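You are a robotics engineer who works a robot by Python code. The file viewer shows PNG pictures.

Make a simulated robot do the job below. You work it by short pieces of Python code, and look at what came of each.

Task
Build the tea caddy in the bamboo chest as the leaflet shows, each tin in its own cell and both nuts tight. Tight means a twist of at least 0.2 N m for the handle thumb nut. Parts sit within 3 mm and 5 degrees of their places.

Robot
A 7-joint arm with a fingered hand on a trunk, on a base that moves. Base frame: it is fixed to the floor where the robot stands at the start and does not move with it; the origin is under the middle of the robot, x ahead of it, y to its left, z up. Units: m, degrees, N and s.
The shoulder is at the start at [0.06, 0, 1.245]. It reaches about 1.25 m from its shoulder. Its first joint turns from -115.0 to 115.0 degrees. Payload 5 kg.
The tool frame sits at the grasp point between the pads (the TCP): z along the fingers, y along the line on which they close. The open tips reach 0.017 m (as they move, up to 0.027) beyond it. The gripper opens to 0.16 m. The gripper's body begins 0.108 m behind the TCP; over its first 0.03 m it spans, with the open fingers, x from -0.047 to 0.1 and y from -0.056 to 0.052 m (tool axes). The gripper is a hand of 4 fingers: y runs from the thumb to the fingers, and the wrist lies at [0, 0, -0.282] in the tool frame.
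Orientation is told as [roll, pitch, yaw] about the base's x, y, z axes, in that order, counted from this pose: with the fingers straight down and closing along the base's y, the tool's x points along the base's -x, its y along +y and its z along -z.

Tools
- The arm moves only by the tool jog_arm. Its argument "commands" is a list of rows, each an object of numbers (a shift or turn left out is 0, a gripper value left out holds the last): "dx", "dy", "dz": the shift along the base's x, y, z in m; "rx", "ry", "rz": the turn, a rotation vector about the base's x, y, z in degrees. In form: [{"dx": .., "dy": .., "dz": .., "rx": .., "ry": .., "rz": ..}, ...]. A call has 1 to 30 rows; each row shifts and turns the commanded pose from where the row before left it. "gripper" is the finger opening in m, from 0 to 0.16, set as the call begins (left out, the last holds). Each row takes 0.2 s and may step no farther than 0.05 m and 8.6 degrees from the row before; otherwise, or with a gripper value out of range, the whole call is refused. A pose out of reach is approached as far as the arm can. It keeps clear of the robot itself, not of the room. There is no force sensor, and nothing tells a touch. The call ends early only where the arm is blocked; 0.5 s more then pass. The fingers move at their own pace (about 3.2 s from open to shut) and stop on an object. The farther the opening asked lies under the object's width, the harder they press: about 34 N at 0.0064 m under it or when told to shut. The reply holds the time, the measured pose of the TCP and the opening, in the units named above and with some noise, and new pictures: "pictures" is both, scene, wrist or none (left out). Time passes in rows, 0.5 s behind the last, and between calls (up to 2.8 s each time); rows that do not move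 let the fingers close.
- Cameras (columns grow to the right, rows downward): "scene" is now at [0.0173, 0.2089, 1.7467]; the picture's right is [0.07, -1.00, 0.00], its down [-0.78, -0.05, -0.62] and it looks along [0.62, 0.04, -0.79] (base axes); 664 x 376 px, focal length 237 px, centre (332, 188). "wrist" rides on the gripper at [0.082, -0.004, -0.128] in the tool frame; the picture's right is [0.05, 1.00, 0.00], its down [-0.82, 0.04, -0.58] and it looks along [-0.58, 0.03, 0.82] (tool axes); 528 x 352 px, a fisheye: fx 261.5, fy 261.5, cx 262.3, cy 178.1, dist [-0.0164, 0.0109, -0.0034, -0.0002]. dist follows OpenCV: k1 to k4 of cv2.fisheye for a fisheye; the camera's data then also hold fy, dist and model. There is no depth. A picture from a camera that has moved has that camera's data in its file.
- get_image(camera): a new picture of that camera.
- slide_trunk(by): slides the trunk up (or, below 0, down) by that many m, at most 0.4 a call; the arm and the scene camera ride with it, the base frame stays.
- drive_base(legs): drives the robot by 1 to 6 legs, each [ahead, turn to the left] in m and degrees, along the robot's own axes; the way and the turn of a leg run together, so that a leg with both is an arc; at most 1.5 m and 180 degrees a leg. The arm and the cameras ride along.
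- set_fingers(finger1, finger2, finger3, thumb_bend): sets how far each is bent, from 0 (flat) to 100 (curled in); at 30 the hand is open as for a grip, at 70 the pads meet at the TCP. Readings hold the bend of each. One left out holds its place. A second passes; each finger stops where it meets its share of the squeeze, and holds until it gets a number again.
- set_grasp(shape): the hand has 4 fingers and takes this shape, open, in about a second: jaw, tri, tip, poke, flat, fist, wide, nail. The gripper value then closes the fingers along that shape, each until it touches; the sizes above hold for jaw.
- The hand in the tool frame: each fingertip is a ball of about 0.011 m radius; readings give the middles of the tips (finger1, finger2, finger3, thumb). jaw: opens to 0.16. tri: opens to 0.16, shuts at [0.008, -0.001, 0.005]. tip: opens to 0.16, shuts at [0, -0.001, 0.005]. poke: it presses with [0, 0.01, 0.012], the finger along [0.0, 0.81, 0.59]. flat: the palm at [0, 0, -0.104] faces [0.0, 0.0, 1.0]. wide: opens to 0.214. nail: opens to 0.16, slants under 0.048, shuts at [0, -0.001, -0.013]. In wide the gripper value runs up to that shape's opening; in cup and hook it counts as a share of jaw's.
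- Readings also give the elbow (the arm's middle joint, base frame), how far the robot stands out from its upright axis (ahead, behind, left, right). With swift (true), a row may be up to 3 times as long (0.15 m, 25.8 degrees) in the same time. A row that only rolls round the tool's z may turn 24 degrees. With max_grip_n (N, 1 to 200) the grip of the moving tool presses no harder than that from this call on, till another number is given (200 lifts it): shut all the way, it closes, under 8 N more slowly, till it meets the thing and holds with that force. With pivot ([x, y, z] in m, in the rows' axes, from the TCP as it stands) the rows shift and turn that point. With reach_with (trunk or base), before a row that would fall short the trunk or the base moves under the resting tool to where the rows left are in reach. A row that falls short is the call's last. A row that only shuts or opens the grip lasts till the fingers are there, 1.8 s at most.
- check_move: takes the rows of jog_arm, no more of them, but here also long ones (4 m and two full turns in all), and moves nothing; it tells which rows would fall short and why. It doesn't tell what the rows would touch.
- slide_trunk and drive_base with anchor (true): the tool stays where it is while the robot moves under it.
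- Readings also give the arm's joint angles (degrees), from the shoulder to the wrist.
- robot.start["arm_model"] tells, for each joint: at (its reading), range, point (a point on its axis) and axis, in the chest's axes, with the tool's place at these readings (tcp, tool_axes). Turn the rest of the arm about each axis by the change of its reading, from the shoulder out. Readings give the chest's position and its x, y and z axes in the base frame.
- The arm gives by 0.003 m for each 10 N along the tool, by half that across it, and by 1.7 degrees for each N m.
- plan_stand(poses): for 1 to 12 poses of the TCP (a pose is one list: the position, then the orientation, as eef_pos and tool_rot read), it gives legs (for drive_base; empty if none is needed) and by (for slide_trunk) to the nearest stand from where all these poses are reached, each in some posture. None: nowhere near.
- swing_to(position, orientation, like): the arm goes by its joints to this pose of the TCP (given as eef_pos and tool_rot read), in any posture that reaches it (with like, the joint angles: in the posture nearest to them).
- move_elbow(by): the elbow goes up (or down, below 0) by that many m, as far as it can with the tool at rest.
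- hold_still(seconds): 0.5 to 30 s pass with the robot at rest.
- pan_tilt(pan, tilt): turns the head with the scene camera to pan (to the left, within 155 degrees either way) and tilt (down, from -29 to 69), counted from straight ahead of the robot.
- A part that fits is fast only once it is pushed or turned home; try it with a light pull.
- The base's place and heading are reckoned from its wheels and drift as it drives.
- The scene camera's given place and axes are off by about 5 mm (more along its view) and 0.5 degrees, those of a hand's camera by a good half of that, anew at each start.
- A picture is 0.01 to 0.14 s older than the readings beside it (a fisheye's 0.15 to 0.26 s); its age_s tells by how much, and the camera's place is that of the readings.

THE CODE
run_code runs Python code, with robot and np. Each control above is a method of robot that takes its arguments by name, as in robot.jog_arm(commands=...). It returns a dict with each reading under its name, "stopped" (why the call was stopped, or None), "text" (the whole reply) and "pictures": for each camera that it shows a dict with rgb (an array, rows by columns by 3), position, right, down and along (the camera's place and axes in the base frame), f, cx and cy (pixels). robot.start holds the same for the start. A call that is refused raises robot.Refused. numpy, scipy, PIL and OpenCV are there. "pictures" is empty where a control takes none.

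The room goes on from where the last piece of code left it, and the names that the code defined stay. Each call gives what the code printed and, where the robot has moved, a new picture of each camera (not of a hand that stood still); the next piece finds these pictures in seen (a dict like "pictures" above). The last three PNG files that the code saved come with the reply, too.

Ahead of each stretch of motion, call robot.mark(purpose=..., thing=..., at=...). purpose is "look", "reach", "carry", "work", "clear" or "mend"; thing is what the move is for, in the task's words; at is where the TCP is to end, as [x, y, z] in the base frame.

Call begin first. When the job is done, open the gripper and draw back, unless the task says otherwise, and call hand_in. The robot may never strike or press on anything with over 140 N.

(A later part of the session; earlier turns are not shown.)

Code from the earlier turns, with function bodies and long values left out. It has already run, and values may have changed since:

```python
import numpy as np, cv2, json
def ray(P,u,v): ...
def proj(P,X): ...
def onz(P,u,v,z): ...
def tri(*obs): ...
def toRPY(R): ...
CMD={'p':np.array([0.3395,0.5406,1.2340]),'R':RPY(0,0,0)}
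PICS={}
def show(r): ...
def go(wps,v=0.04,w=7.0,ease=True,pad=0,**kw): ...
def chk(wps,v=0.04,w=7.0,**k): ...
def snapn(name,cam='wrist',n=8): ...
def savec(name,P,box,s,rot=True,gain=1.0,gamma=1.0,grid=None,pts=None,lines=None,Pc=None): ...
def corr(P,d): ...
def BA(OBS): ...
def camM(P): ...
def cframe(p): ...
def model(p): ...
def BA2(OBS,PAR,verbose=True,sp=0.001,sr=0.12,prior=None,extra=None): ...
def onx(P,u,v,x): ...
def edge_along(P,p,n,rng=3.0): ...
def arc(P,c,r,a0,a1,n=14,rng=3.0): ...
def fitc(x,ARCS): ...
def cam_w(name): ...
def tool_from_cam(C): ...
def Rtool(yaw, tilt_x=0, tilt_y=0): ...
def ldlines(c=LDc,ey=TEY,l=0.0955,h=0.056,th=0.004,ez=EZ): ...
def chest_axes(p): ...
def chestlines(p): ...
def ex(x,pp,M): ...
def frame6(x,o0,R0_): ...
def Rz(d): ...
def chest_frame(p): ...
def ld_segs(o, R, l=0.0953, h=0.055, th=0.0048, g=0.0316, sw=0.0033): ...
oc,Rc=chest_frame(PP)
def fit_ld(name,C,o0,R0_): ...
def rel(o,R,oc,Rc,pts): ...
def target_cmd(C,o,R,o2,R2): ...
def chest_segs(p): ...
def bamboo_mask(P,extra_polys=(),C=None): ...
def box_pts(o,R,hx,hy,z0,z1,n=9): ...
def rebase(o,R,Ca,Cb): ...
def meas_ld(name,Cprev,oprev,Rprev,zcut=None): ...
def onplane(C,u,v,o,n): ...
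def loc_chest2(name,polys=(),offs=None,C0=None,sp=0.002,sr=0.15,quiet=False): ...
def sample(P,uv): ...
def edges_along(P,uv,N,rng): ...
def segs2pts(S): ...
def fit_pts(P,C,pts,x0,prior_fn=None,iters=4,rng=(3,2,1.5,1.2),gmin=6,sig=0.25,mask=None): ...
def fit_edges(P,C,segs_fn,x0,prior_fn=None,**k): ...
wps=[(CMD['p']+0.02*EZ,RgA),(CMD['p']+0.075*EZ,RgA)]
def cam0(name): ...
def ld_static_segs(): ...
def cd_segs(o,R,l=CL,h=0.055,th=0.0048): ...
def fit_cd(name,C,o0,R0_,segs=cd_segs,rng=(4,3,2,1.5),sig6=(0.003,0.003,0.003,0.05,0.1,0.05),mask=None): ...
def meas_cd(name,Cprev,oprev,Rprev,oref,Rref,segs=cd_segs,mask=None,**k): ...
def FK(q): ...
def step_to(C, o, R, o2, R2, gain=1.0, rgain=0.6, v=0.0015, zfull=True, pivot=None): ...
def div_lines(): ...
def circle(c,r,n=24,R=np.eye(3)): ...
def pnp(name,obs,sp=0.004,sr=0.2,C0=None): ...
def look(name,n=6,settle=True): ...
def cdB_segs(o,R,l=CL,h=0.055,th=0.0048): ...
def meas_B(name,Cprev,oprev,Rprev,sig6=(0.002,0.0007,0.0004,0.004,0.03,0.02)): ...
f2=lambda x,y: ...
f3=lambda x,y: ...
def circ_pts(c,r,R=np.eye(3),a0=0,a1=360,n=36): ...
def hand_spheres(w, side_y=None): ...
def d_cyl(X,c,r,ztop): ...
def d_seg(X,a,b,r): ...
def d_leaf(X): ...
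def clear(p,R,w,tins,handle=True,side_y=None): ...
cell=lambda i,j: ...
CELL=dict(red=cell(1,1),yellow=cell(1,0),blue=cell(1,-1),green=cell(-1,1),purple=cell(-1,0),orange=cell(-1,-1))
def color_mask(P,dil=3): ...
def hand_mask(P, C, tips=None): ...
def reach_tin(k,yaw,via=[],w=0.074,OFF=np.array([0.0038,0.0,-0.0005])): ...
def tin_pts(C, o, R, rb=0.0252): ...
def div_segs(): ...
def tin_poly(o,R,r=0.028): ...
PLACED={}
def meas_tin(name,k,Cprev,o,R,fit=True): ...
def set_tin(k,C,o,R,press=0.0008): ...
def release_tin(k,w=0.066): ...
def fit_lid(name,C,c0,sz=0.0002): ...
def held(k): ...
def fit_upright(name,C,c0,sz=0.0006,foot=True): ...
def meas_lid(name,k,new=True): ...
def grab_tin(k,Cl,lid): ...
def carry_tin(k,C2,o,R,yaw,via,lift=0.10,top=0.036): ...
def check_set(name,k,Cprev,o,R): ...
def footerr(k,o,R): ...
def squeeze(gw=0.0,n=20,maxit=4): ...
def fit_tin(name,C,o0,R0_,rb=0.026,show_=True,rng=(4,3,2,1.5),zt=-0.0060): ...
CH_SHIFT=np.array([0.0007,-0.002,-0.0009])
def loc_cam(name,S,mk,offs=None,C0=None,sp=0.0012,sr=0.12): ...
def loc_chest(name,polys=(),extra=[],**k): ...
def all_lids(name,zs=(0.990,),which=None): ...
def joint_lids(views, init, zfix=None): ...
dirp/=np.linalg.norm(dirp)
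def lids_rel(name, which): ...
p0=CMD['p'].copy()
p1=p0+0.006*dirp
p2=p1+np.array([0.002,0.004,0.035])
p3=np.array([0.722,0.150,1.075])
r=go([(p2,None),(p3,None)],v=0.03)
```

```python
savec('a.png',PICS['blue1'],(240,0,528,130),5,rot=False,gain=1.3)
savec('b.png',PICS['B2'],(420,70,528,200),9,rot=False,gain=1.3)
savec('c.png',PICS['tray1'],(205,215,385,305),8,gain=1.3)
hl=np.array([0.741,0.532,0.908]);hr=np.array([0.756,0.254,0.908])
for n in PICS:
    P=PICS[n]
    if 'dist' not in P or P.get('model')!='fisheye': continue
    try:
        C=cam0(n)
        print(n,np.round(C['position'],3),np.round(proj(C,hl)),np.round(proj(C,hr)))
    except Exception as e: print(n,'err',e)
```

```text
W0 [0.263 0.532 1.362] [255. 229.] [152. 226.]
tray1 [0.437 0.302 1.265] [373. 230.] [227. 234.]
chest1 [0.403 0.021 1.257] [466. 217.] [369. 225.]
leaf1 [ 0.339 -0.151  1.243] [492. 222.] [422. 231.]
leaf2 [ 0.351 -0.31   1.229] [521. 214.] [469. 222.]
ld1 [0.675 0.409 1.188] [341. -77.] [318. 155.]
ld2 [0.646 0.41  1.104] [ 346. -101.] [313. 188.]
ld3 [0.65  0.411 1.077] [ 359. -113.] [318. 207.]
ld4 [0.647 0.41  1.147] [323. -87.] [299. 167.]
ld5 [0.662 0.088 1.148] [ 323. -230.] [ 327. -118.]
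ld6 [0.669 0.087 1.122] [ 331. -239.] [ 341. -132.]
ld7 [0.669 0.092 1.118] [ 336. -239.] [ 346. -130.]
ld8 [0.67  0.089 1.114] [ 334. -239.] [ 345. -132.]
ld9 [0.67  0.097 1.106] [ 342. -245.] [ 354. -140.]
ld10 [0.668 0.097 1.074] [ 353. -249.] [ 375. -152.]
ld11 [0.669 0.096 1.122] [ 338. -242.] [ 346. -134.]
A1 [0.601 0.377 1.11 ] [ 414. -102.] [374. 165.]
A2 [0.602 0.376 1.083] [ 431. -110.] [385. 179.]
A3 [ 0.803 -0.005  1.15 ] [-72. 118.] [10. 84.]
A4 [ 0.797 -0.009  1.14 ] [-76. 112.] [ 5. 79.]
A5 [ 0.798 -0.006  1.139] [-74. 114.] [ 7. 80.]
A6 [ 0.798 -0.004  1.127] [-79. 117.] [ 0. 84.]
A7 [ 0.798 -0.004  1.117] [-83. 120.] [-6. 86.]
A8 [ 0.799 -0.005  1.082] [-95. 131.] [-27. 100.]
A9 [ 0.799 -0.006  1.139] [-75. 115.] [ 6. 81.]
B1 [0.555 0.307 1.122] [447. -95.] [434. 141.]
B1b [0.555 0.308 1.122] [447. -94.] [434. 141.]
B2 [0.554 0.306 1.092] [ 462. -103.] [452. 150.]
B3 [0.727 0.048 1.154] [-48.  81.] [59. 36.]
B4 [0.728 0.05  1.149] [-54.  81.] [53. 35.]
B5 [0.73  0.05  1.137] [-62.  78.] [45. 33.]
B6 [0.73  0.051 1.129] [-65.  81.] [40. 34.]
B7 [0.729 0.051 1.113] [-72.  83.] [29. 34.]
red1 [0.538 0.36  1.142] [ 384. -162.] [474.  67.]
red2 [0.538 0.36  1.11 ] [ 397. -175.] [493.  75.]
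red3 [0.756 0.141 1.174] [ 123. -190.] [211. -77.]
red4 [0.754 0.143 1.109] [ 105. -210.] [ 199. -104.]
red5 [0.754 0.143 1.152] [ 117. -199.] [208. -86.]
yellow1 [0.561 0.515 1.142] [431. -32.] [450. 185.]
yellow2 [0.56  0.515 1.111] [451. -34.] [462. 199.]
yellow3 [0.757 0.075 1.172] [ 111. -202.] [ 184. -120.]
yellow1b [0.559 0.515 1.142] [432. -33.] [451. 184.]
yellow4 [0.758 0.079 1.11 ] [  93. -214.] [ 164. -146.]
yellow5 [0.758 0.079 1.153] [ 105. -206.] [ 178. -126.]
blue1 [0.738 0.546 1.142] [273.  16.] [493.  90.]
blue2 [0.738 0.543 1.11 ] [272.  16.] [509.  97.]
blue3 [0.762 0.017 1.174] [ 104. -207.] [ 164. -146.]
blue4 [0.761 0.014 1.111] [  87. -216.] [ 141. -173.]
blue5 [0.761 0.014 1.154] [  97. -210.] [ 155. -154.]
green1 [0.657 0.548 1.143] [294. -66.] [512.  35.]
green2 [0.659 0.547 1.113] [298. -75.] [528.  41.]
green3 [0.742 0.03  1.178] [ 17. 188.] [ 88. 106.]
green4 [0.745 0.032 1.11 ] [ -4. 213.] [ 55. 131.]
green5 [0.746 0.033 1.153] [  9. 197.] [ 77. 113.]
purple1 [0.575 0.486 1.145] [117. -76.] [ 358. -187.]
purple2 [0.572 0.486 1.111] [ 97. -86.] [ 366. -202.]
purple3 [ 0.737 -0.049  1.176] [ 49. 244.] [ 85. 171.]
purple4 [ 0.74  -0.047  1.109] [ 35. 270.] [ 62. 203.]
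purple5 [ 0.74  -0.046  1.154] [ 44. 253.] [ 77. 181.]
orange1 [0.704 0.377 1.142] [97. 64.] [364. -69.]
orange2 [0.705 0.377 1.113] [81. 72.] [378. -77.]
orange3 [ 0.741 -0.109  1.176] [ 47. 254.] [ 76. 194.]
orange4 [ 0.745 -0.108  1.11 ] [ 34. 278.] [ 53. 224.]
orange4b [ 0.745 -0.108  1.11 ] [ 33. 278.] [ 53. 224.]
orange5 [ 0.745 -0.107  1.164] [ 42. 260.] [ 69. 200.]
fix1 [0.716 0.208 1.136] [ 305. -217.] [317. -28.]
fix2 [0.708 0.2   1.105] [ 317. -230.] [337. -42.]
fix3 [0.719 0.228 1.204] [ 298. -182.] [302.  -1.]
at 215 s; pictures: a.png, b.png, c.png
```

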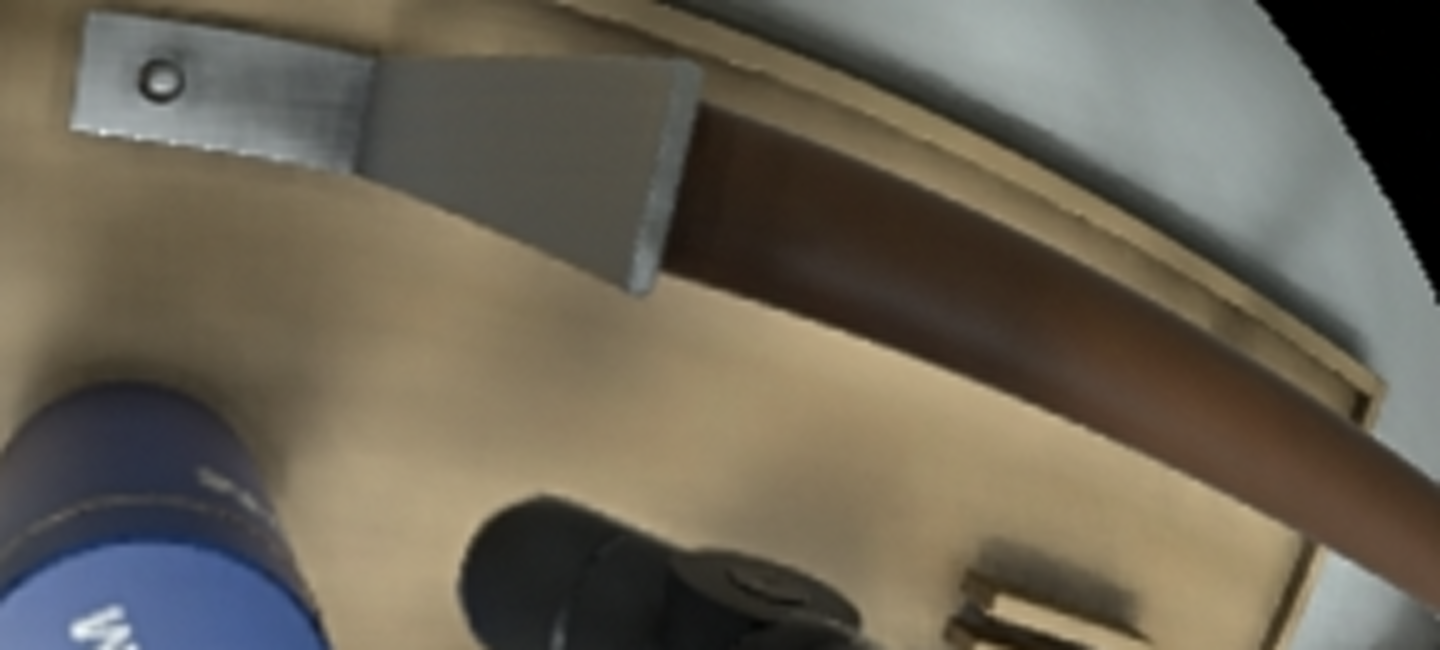

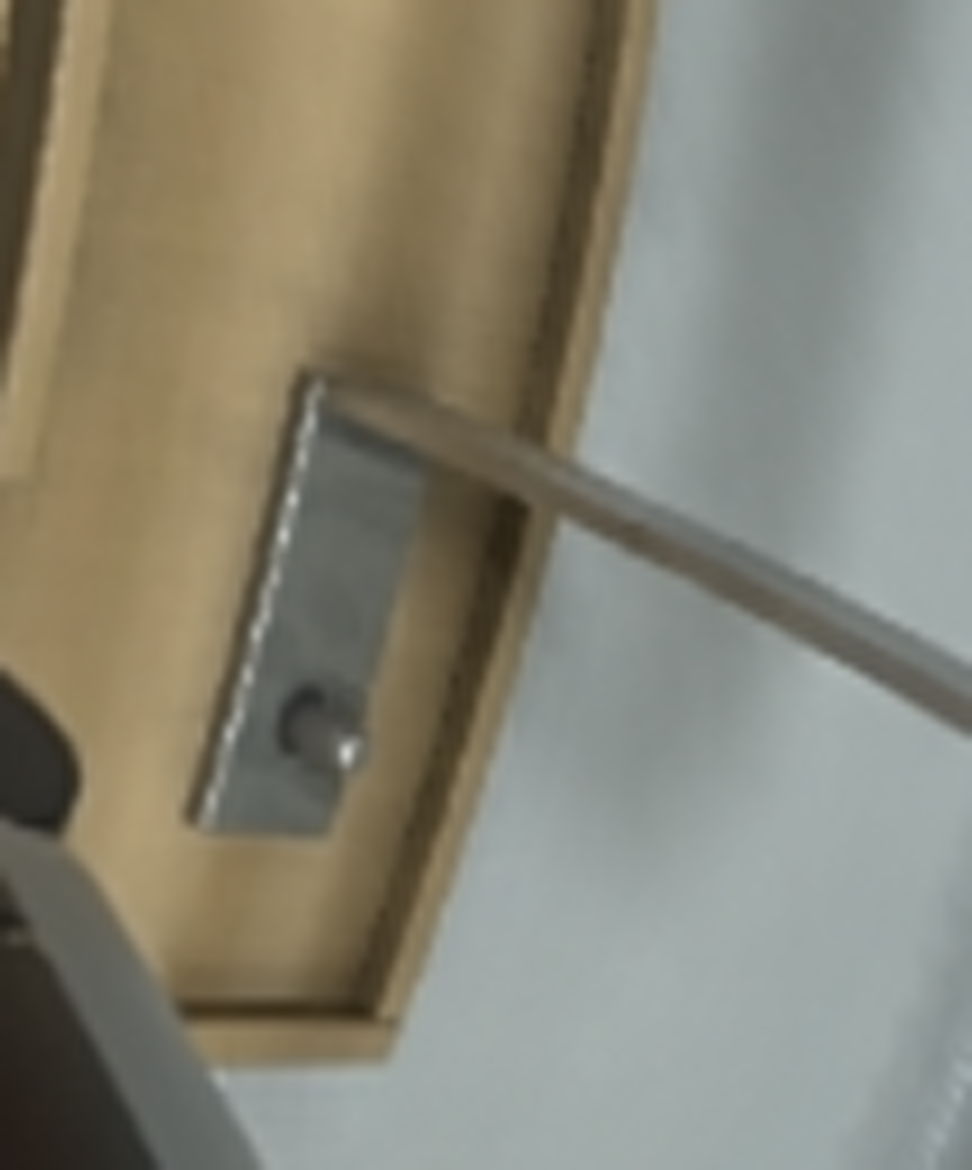

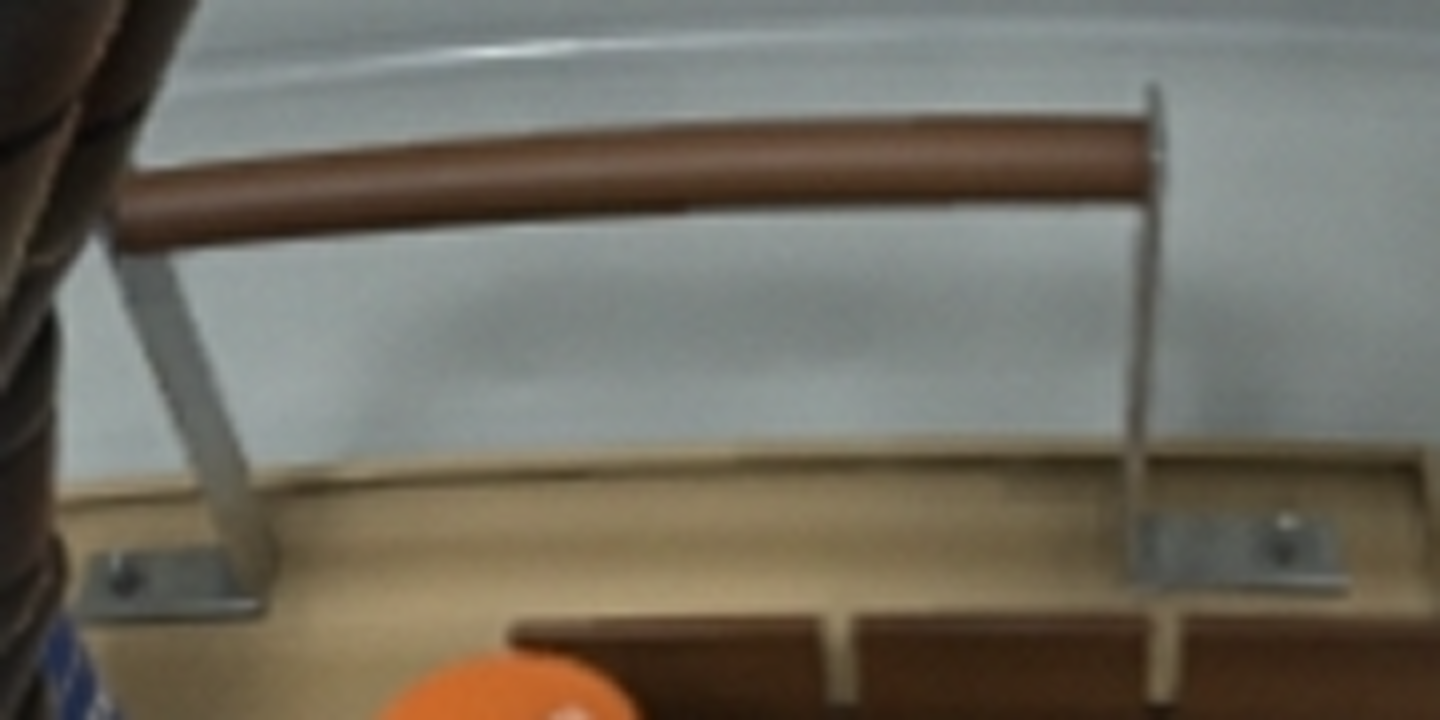

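```python
from scipy.optimize import least_squares
def uvn(box,s,X,Y,rot=False):
    if rot: return (box[2]-(X+0.5)/s-0.5, box[3]-(Y+0.5)/s-0.5)
    return (box[0]+(X+0.5)/s-0.5, box[1]+(Y+0.5)/s-0.5)
HN=['cx','cy','yaw','z0','t','hw','Lf','Lu','Ht','Hb','rb','Lh','Hp']
H0=dict(cx=0.7487,cy=0.393,yaw=2.98,z0=0.906,t=0.003,hw=0.0125,Lf=0.155,Lu=0.103,Ht=0.13,Hb=0.118,rb=0.009,Lh=0.139,Hp=0.015)
def hframe(H): 
    a=np.radians(H['yaw']);R=np.array([[np.cos(a),-np.sin(a),0],[np.sin(a),np.cos(a),0],[0,0,1]])
    return np.array([H['cx'],H['cy'],H['z0']]),R
bb=(240,0,528,130);b2=(420,70,528,200);bt=(205,215,385,305)
OBS=[('blue1',lambda H:(0,H['Lh'],H['t']),uvn(bb,5,161,79)),
('blue1',lambda H:(H['hw'],H['Lf'],H['t']),uvn(bb,5,88,10)),
('blue1',lambda H:(-H['hw'],H['Lf'],H['t']),uvn(bb,5,72,130)),
('blue1',lambda H:(H['hw'],H['Lu'],H['t']),uvn(bb,5,375,57)),
('blue1',lambda H:(-H['hw'],H['Lu'],H['t']),uvn(bb,5,357,172)),
('blue1',lambda H:(H['hw'],H['Lu']-H['t'],H['Ht']),uvn(bb,5,702,63)),
('blue1',lambda H:(-H['hw'],H['Lu']-H['t'],H['Ht']),uvn(bb,5,648,297)),
('blue1',lambda H:(H['hw'],H['Lu'],H['Ht']),uvn(bb,5,673,58)),
('blue1',lambda H:(-H['hw'],H['Lu'],H['Ht']),uvn(bb,5,626,290)),
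('B2',lambda H:(0,-H['Lh'],H['t']),uvn(b2,9,310,727)),
('B2',lambda H:(0,-H['Lh'],H['Hp']),uvn(b2,9,347,752)),
('B2',lambda H:(-H['hw'],-H['Lf'],H['t']),uvn(b2,9,203,830)),
('B2',lambda H:(H['hw'],-H['Lf'],H['t']),uvn(b2,9,328,835)),
('tray1',lambda H:(0,H['Lh'],H['t']),uvn(bt,8,124,577,True)),
('tray1',lambda H:(0,-H['Lh'],H['t']),uvn(bt,8,1284,545,True)),
('tray1',lambda H:(0,-H['Lu']+H['t'],H['Hb']),uvn(bt,8,1148,160,True)),
('tray1',lambda H:(-H['hw'],-H['Lf'],H['t']),uvn(bt,8,1349,580,True)),
('tray1',lambda H:(H['hw'],-H['Lu']+H['t']/2,H['Ht']),uvn(bt,8,1153,85,True)),
]
sig=dict(cx=1,cy=1,yaw=1,z0=0.0005,t=0.0005,hw=0.01,Lf=0.01,Lu=0.01,Ht=0.02,Hb=0.02,rb=0.001,Lh=0.005,Hp=0.01)
def res(x):
    H=dict(zip(HN,x));o,R=hframe(H);out=[]
    for n,f,uv in OBS:
        out+=list((np.array(proj(cam0(n),o+R@np.array(f(H)))).ravel()-uv)/0.6)
    out+=[(H[k]-H0[k])/sig[k] for k in HN]
    return np.array(out)
s=least_squares(res,[H0[k] for k in HN],x_scale=[0.001 if k!='yaw' else 0.3 for k in HN])
HH=dict(zip(HN,s.x));print({k:round(v,4) for k,v in HH.items()})
print(np.round(s.fun[:2*len(OBS)].reshape(-1,2)*0.6,1).tolist())
def hlines(H,o=None,R=None,pegs=False):
    if o is None:o,R=hframe(H)
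    L=[]
    hw,t=H['hw'],H['t']
    for sg in(1,-1):
        L.append([(hw,sg*H['Lu'],t),(hw,sg*H['Lf'],t),(-hw,sg*H['Lf'],t),(-hw,sg*H['Lu'],t),(hw,sg*H['Lu'],t),(hw,sg*H['Lu'],H['Ht']),(-hw,sg*H['Lu'],H['Ht']),(-hw,sg*H['Lu'],t)])
        L.append([(0.004*np.cos(a),sg*H['Lh']+0.004*np.sin(a),t) for a in np.linspace(0,2*np.pi,17)])
    L.append([(0,y,H['Hb']) for y in np.linspace(-0.1,0.1,11)])
    out=[]
    for l in L:
        l=np.array(l);pts=[]
        for a,b in zip(l[:-1],l[1:]):
            k=max(2,int(np.linalg.norm(a-b)/0.01)+1)
            pts+=list(np.linspace(a,b,k))
        out.append(o+np.array(pts)@R.T)
    return out
savec('a.png',PICS['ld1'],(270,0,450,200),5,gain=1.3,lines=hlines(HH),Pc=cam0('ld1'))
savec('b.png',PICS['yellow1'],(380,0,528,220),5,gain=1.3,lines=hlines(HH),Pc=cam0('yellow1'))
savec('c.png',PICS['orange1'],(0,0,260,140),5,gain=1.3,lines=hlines(HH),Pc=cam0('orange1'))
```

```text
{'cx': np.float64(0.7501), 'cy': np.float64(0.3923), 'yaw': np.float64(3.6637), 'z0': np.float64(0.9057), 't': np.float64(0.0023), 'hw': np.float64(0.0109), 'Lf': np.float64(0.154), 'Lu': np.float64(0.106), 'Ht': np.float64(0.1274), 'Hb': np.float64(0.116), 'rb': np.float64(0.009), 'Lh': np.float64(0.1397), 'Hp': np.float64(0.0094)}
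[[1.6, 0.8], [0.9, 0.7], [1.0, 0.5], [-0.5, 0.1], [-1.0, 0.3], [-0.4, -0.1], [0.0, -0.7], [0.7, -0.6], [-0.1, -0.5], [-0.7, 0.6], [-0.4, 0.7], [0.2, 2.1], [0.3, 2.1], [4.2, -2.2], [2.7, -1.2], [1.8, 0.1], [2.4, -1.3], [1.8, 0.8]]
at 215 s; pictures: a.png, b.png, c.png
```

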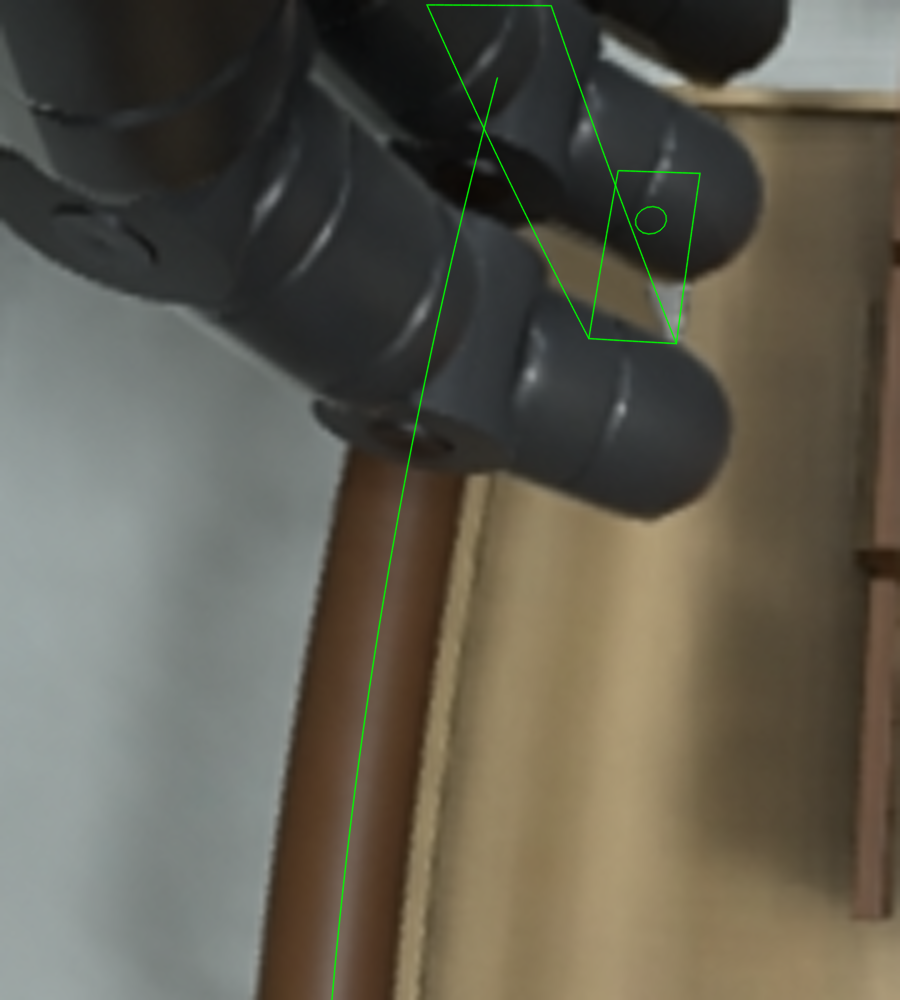

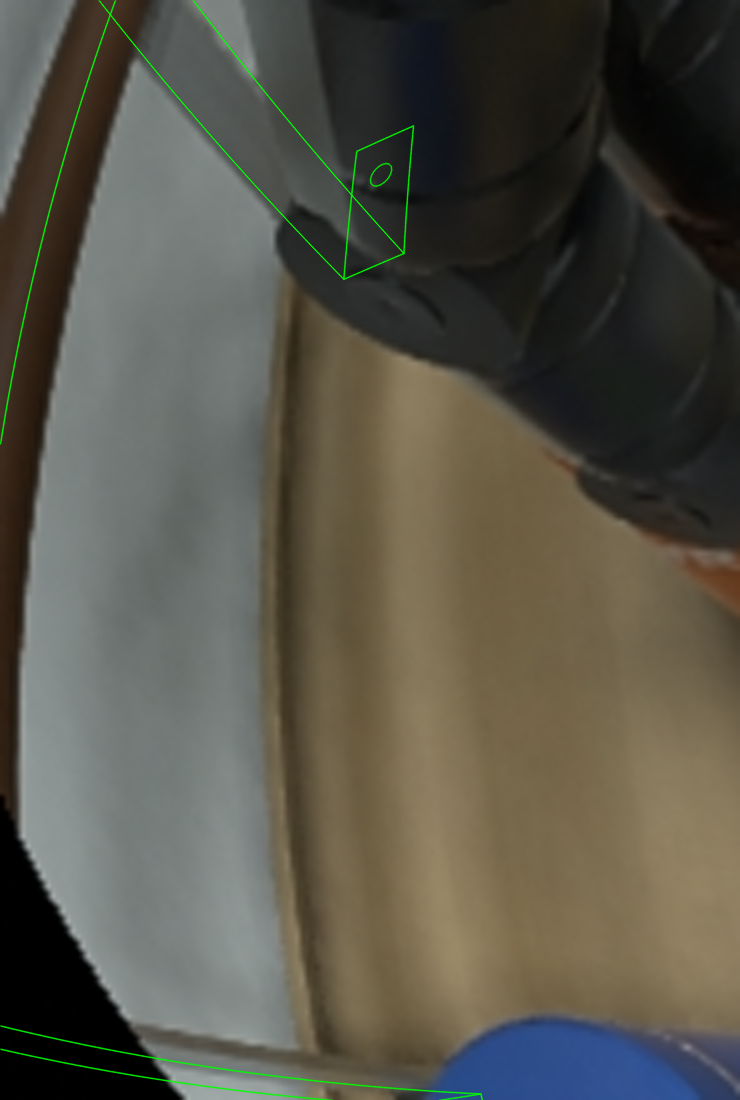

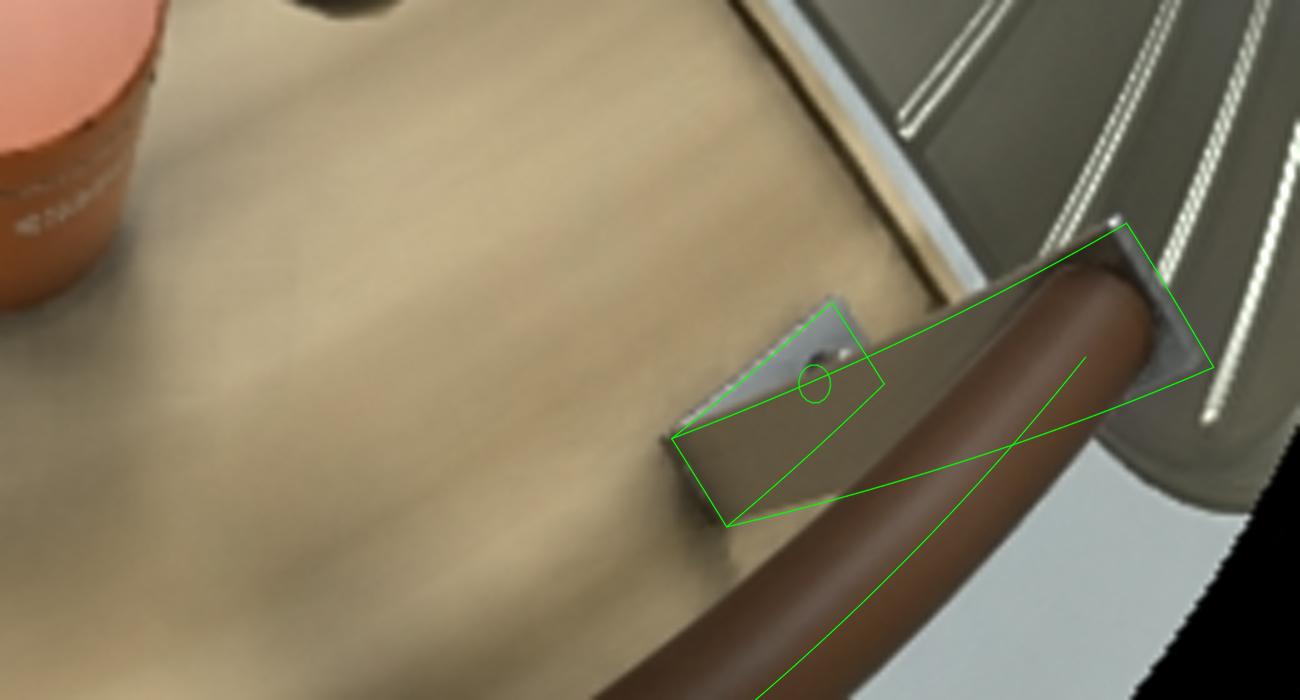

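```python
oh,Rh=hframe(HH)
def cam_at(p,R,base='ld4'):
    C=dict(cam0(base));p0,R0=tool_from_cam(C)
    Q=R@R0.T
    C2=dict(C);C2['position']=p+Q@(C['position']-p0)
    for k in('right','down','along'):C2[k]=Q@C[k]
    return C2
g=0.048
for i,(tx,ty) in enumerate([(-15,5),(-22,5),(0,5)]):
    Rg=Rtool(-90+HH['yaw'],tx,ty)
    pg=oh+Rh@np.array([0,g,HH['Hb']])-Rg@np.array([0,-0.001,0.005])
    C=cam_at(pg,Rg)
    print(np.round(Rg,3),np.round(Rh.T@(C['position']-oh),3))
    savec('abc'[i]+'.png',PICS['ld4'],(100,0,440,300),3,lines=hlines(HH),Pc=C,gain=1.5)
```

```text
[[-0.064  0.965  0.253]
 [ 0.994  0.039  0.101]
 [ 0.087  0.258 -0.962]] [-0.041  0.117  0.249]
[[-0.064  0.927  0.369]
 [ 0.994  0.027  0.105]
 [ 0.087  0.373 -0.924]] [-0.056  0.117  0.243]
[[-0.064  0.998 -0.006]
 [ 0.994  0.064  0.087]
 [ 0.087  0.    -0.996]] [-0.006  0.116  0.255]
at 215 s; pictures: a.png, b.png, c.png
```

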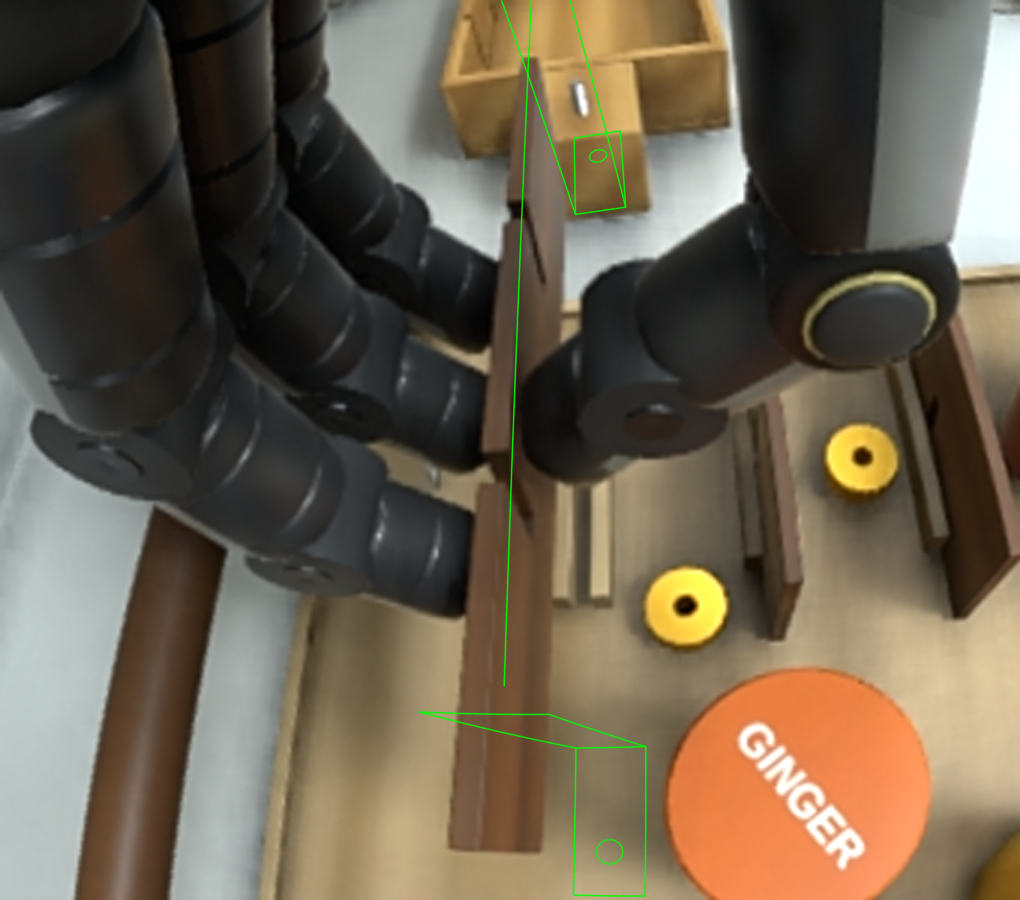

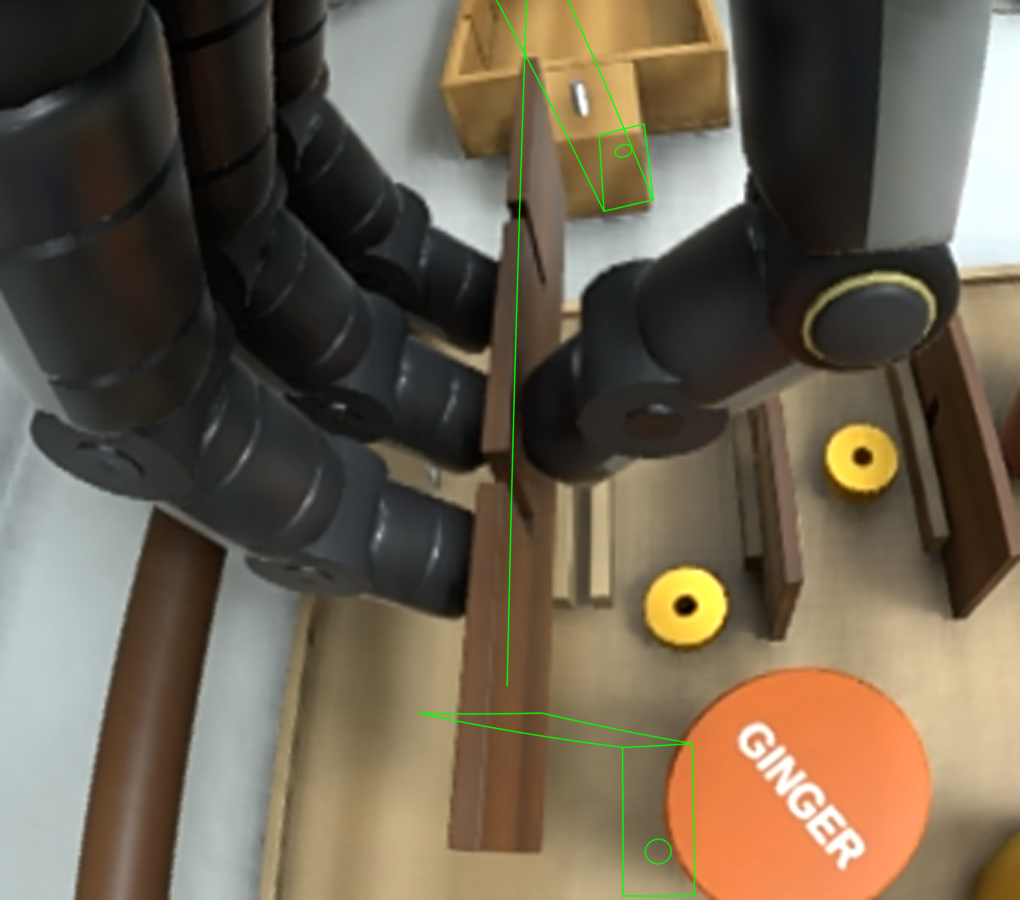

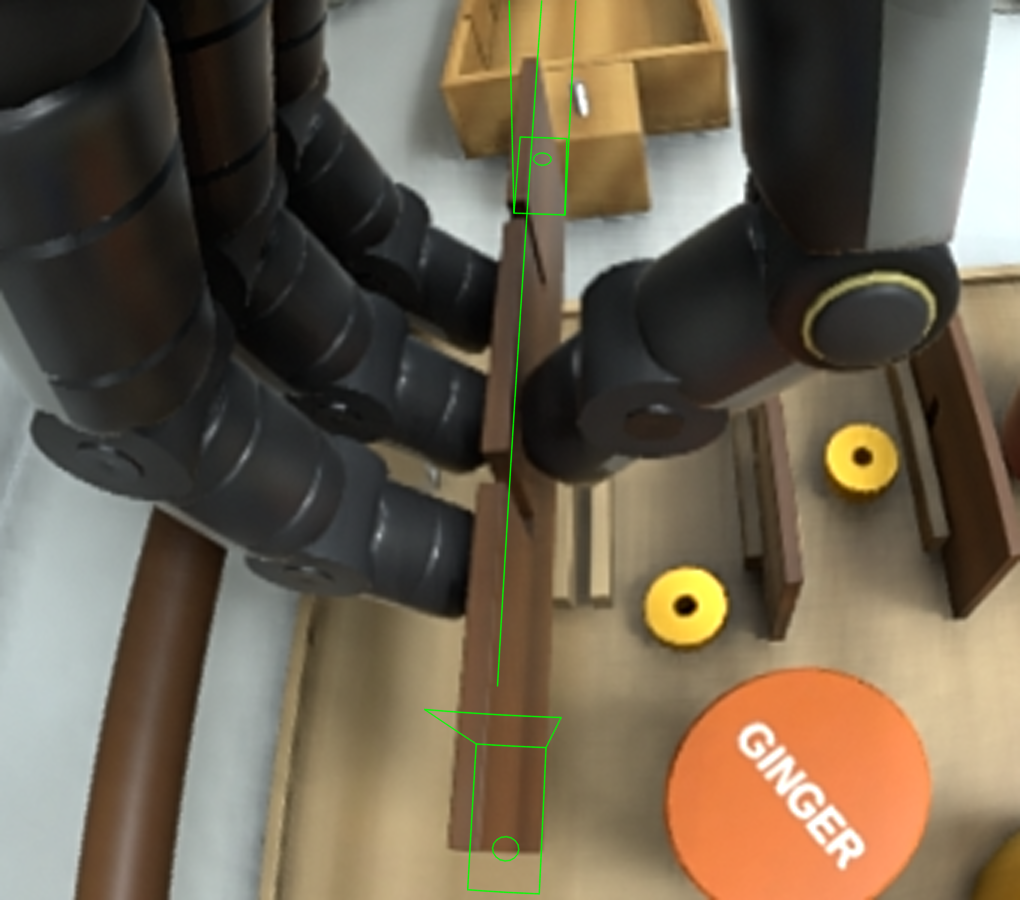

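```python
g=0.048
Rg=Rtool(-90+3.3,-18,4)
OFFt=np.array([0.0038,0.0005,-0.001])
pg=oh+Rh@np.array([0,g,HH['Hb']])-Rg@np.array([0,-0.001,0.005])-OFFt
ppre=pg-Rg[:,2]*0.04
print(pg,ppre)
pc_=oc+Rc@np.array([0,g,HH['Hb']])
print('clear at chest',clear(pc_,Rg,0.018,[],False) , clear(pc_+[0,0,0.08],Rg,0.06,[],False))
wps=[(np.array([0.732,0.28,1.09]),Rtool(-88.5,-9,2)),(ppre+[0,-0.04,0.015],Rg),(ppre,Rg)]
print(chk(wps))
```

```text
[0.7427 0.4393 1.0278] [0.7305 0.436  1.0657]
Traceback (most recent call last):
  File "code85", line 8, in <module>
    print('clear at chest',clear(pc_,Rg,0.018,[],False) , clear(pc_+[0,0,0.08],Rg,0.06,[],False))
                           ~~~~~^^^^^^^^^^^^^^^^^^^^^^^
  File "code52", line 32, in clear
    X,r=hand_spheres(w,side_y);X=p+X@R.T;out={k:float(np.min(d_cyl(X,c,TR,TTOP)-r)) for k,c in tins.items()}
                                                                                               ^^^^^^^^^^
AttributeError: 'list' object has no attribute 'items'
at 215 s; pictures: none, as the robot has not moved
```

```python
print('clear at chest',clear(pc_,Rg,0.018,{},False) , clear(pc_+[0,0,0.08],Rg,0.06,{},False))
wps=[(np.array([0.732,0.28,1.09]),Rtool(-88.5,-9,2)),(ppre+[0,-0.04,0.015],Rg),(ppre,Rg)]
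print(chk(wps))
```

```text
clear at chest (52, 'leaf') (72, 'leaf')
5 every row is in reach
fingertips at the last pose, as now bent (base frame): [[0.766, 0.469, 1.075], [0.774, 0.44, 1.075], [0.769, 0.409, 1.071], [0.692, 0.436, 1.051]]
None
at 215 s; pictures: scene, wrist
```

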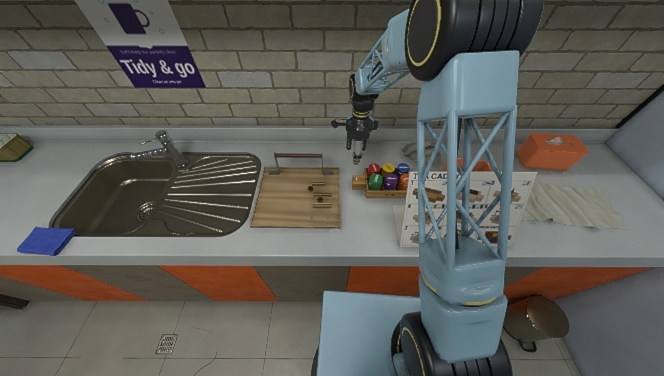

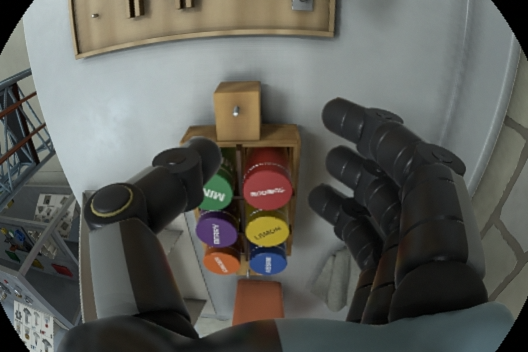

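```python
robot.mark(purpose='reach',thing='handle',at=pg.tolist())
r=go(wps,v=0.04,gripper=0.05,max_grip_n=40)
look('h1')
savec('a.png',PICS['h1'],(100,0,440,300),3,lines=hlines(HH),Pc=cam0('h1'),gain=1.3)
```

```text
t 216.9 pos [0.7308, 0.437, 1.0674] rot [17.6, 4.0, -87.1] w 0.05 | err mm [0.3 1.  1.7] | q [-37.6, 38.5, -3.4, 93.3, -7.7, 31.4, 38.9] | stopped None
at 217 s; pictures: scene, wrist, a.png
```

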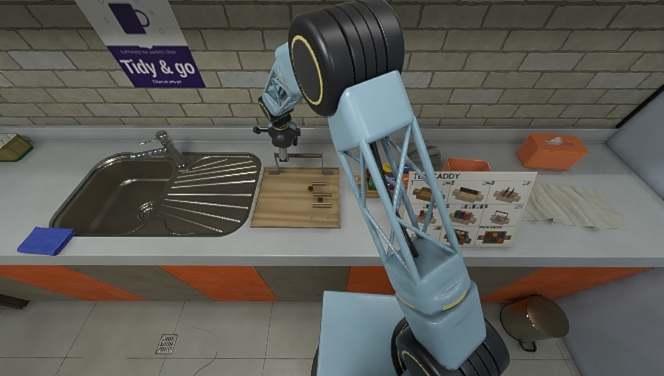

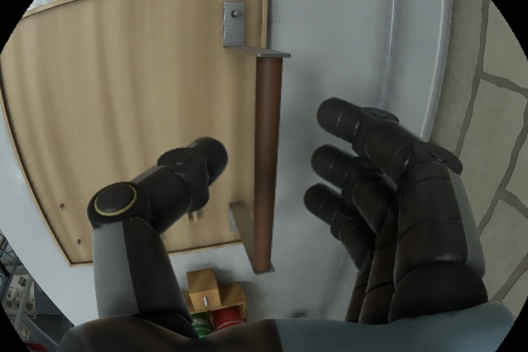

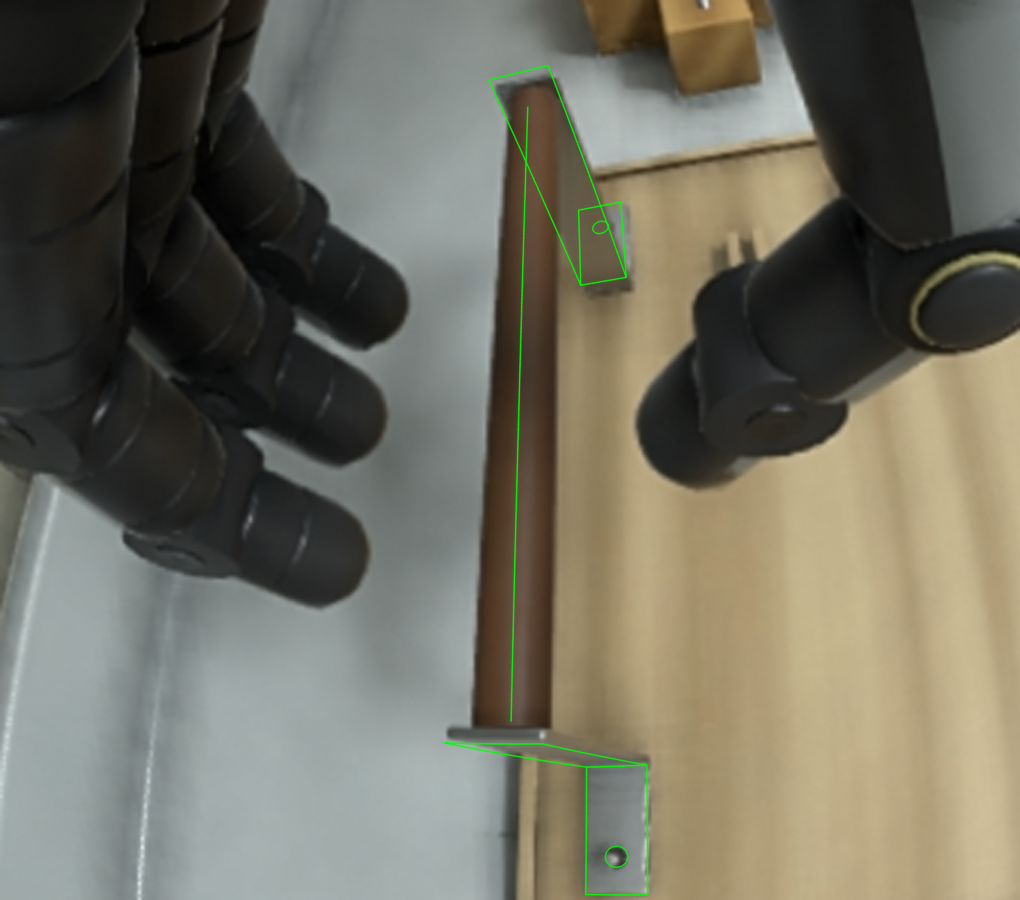

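```python
from scipy.ndimage import map_coordinates, gaussian_filter
from scipy.spatial.transform import Rotation as Rot
def projN(C,X):
    X=np.atleast_2d(X)-C['position']
    x=X@C['right'];y=X@C['down'];z=X@C['along']
    rr=np.hypot(x,y)+1e-12;th=np.arctan2(rr,z);k=C['dist']
    td=th*(1+k[0]*th**2+k[1]*th**4+k[2]*th**6+k[3]*th**8)
    return np.stack([C['cx']+C['f']*td*x/rr,C['cy']+C['fy']*td*y/rr],1)
print(projN(cam0('h1'),oh),proj(cam0('h1'),oh))
def pert(C,d):
    Q=Rot.from_rotvec(np.radians(d[3:6])).as_matrix();C2=dict(C);C2['position']=C['position']+np.array(d[:3])
    for k in('right','down','along'):C2[k]=Q@C[k]
    return C2
def seg(a,b,n):
    a=np.array(a,float);b=np.array(b,float);t=(np.arange(n)+0.5)/n
    return a+np.outer(t,b-a),np.tile((b-a)/np.linalg.norm(b-a),(n,1))
def cylsil(a,b,r,cp,side,n):
    X,T=seg(a,b,n);t=T[0];d=cp-X[0];d=d-t*(d@t);D=np.linalg.norm(d);e=d/D;f=np.cross(t,e)
    c=r/D;return X+r*(c*e+side*np.sqrt(1-c*c)*f),T
def circ(c,r,R,a0,a1,n):
    a=np.radians(a0+(a1-a0)*(np.arange(n)+0.5)/n)
    return np.array(c)+r*(np.outer(np.cos(a),R[:,0])+np.outer(np.sin(a),R[:,1])),-np.outer(np.sin(a),R[:,0])+np.outer(np.cos(a),R[:,1])
def find_edges(img,uv,nn,rng,gmin):
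    s=np.arange(-rng-1,rng+1.01,0.25);tt=np.stack([-nn[:,1],nn[:,0]],1)
    prof=0
    for w in(-0.7,0,0.7):
        U=uv[:,None,:]+s[None,:,None]*nn[:,None,:]+w*tt[:,None,:]
        prof=prof+np.stack([map_coordinates(img[...,c],[U[...,1],U[...,0]],order=3,mode='nearest',prefilter=False) for c in range(3)],-1)/3
    gr=np.linalg.norm(prof[:,4:]-prof[:,:-4],axis=-1);sc=s[2:-2]
    wgt=gr*np.exp(-0.5*(sc/(rng*1.0))**2)
    pk=np.zeros_like(gr,bool);pk[:,1:-1]=(gr[:,1:-1]>=gr[:,:-2])&(gr[:,1:-1]>=gr[:,2:])
    wgt=np.where(pk,wgt,-1);i=np.clip(wgt.argmax(1),1,gr.shape[1]-2);k=np.arange(len(i))
    a,b,c=gr[k,i-1],gr[k,i],gr[k,i+1];off=np.clip(0.5*(a-c)/(a-2*b+c-1e-9),-1,1)*0.25
    ok=(wgt[k,i]>0)&(b>gmin)&(uv[:,0]>2)&(uv[:,0]<525)&(uv[:,1]>1)&(uv[:,1]<349)
    return uv+(sc[i]+off)[:,None]*nn,ok
def efit(fn,x0,sig,rngs=(3,2,1.5,1.2),gmin=4,spx=0.3,xp=None,extra=None,verbose=True):
    """fn(x)-> list of (picture name, camera, X, T, label)"""
    x=np.array(x0,float);sig=np.array(sig,float);xp=x.copy() if xp is None else np.array(xp,float)
    for rng in rngs:
        M=[]
        for nm,C,X,T,lab in fn(x):
            uv=projN(C,X);d=projN(C,X+1e-4*T)-uv;d/=np.linalg.norm(d,axis=1)[:,None];nn=np.stack([-d[:,1],d[:,0]],1)
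            e,ok=find_edges(np.asarray(PICS[nm]['rgb'],float),uv,nn,rng,gmin);M.append((e,nn,ok))
        def rs(z):
            xx=xp+z*sig;out=[]
            for (nm,C,X,T,lab),(e,nn,ok) in zip(fn(xx),M):
                q=((projN(C,X)-e)*nn).sum(1)[ok]/spx
                out.append(np.sign(q)*np.sqrt(2*(np.sqrt(1+q*q)-1)))
            out.append(z)
            if extra is not None: out.append(np.ravel(extra(xx)))
            return np.concatenate(out)
        s=least_squares(rs,(x-xp)/sig,diff_step=None,x_scale=1.0);x=xp+s.x*sig
    sd=np.sqrt(np.diag(np.linalg.inv(s.jac.T@s.jac)))*sig
    if verbose:
        o=[]
        for (nm,C,X,T,lab),(e,nn,ok) in zip(fn(x),M):
            q=((projN(C,X)-e)*nn).sum(1)[ok]
            o.append('%s/%s %d/%d %.2f~%.2f'%(nm,lab,ok.sum(),len(ok),np.median(q) if len(q) else 0,np.std(q) if len(q) else 0))
        print(' | '.join(o))
    return x,sd,M
from PIL import Image,ImageDraw
def ecrop(file,nm,box,s,items,gain=1.0,rot=True,gamma=1.0):
    im=np.clip(255*(np.clip(np.asarray(PICS[nm]['rgb'],float)*gain,0,255)/255)**gamma,0,255).astype(np.uint8)
    I=Image.fromarray(im).crop(box).resize(((box[2]-box[0])*s,(box[3]-box[1])*s),Image.BICUBIC);d=ImageDraw.Draw(I)
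    for n2,C,X,T,lab in items:
        if n2!=nm: continue
        for u,v in projN(C,X):
            a=(u-box[0]+0.5)*s-0.5;b=(v-box[1]+0.5)*s-0.5;d.ellipse([a-1,b-1,a+1,b+1],fill=(0,255,0))
    if rot:I=I.rotate(180)
    I.save(file)
ecrop('a.png','h1',(205,0,305,75),12,[],gain=1.4)
ecrop('b.png','h1',(210,185,300,285),10,[],gain=1.4)
```

```text
[[235.7319 134.2706]] [235.7319 134.2706]
at 217 s; pictures: a.png, b.png
```

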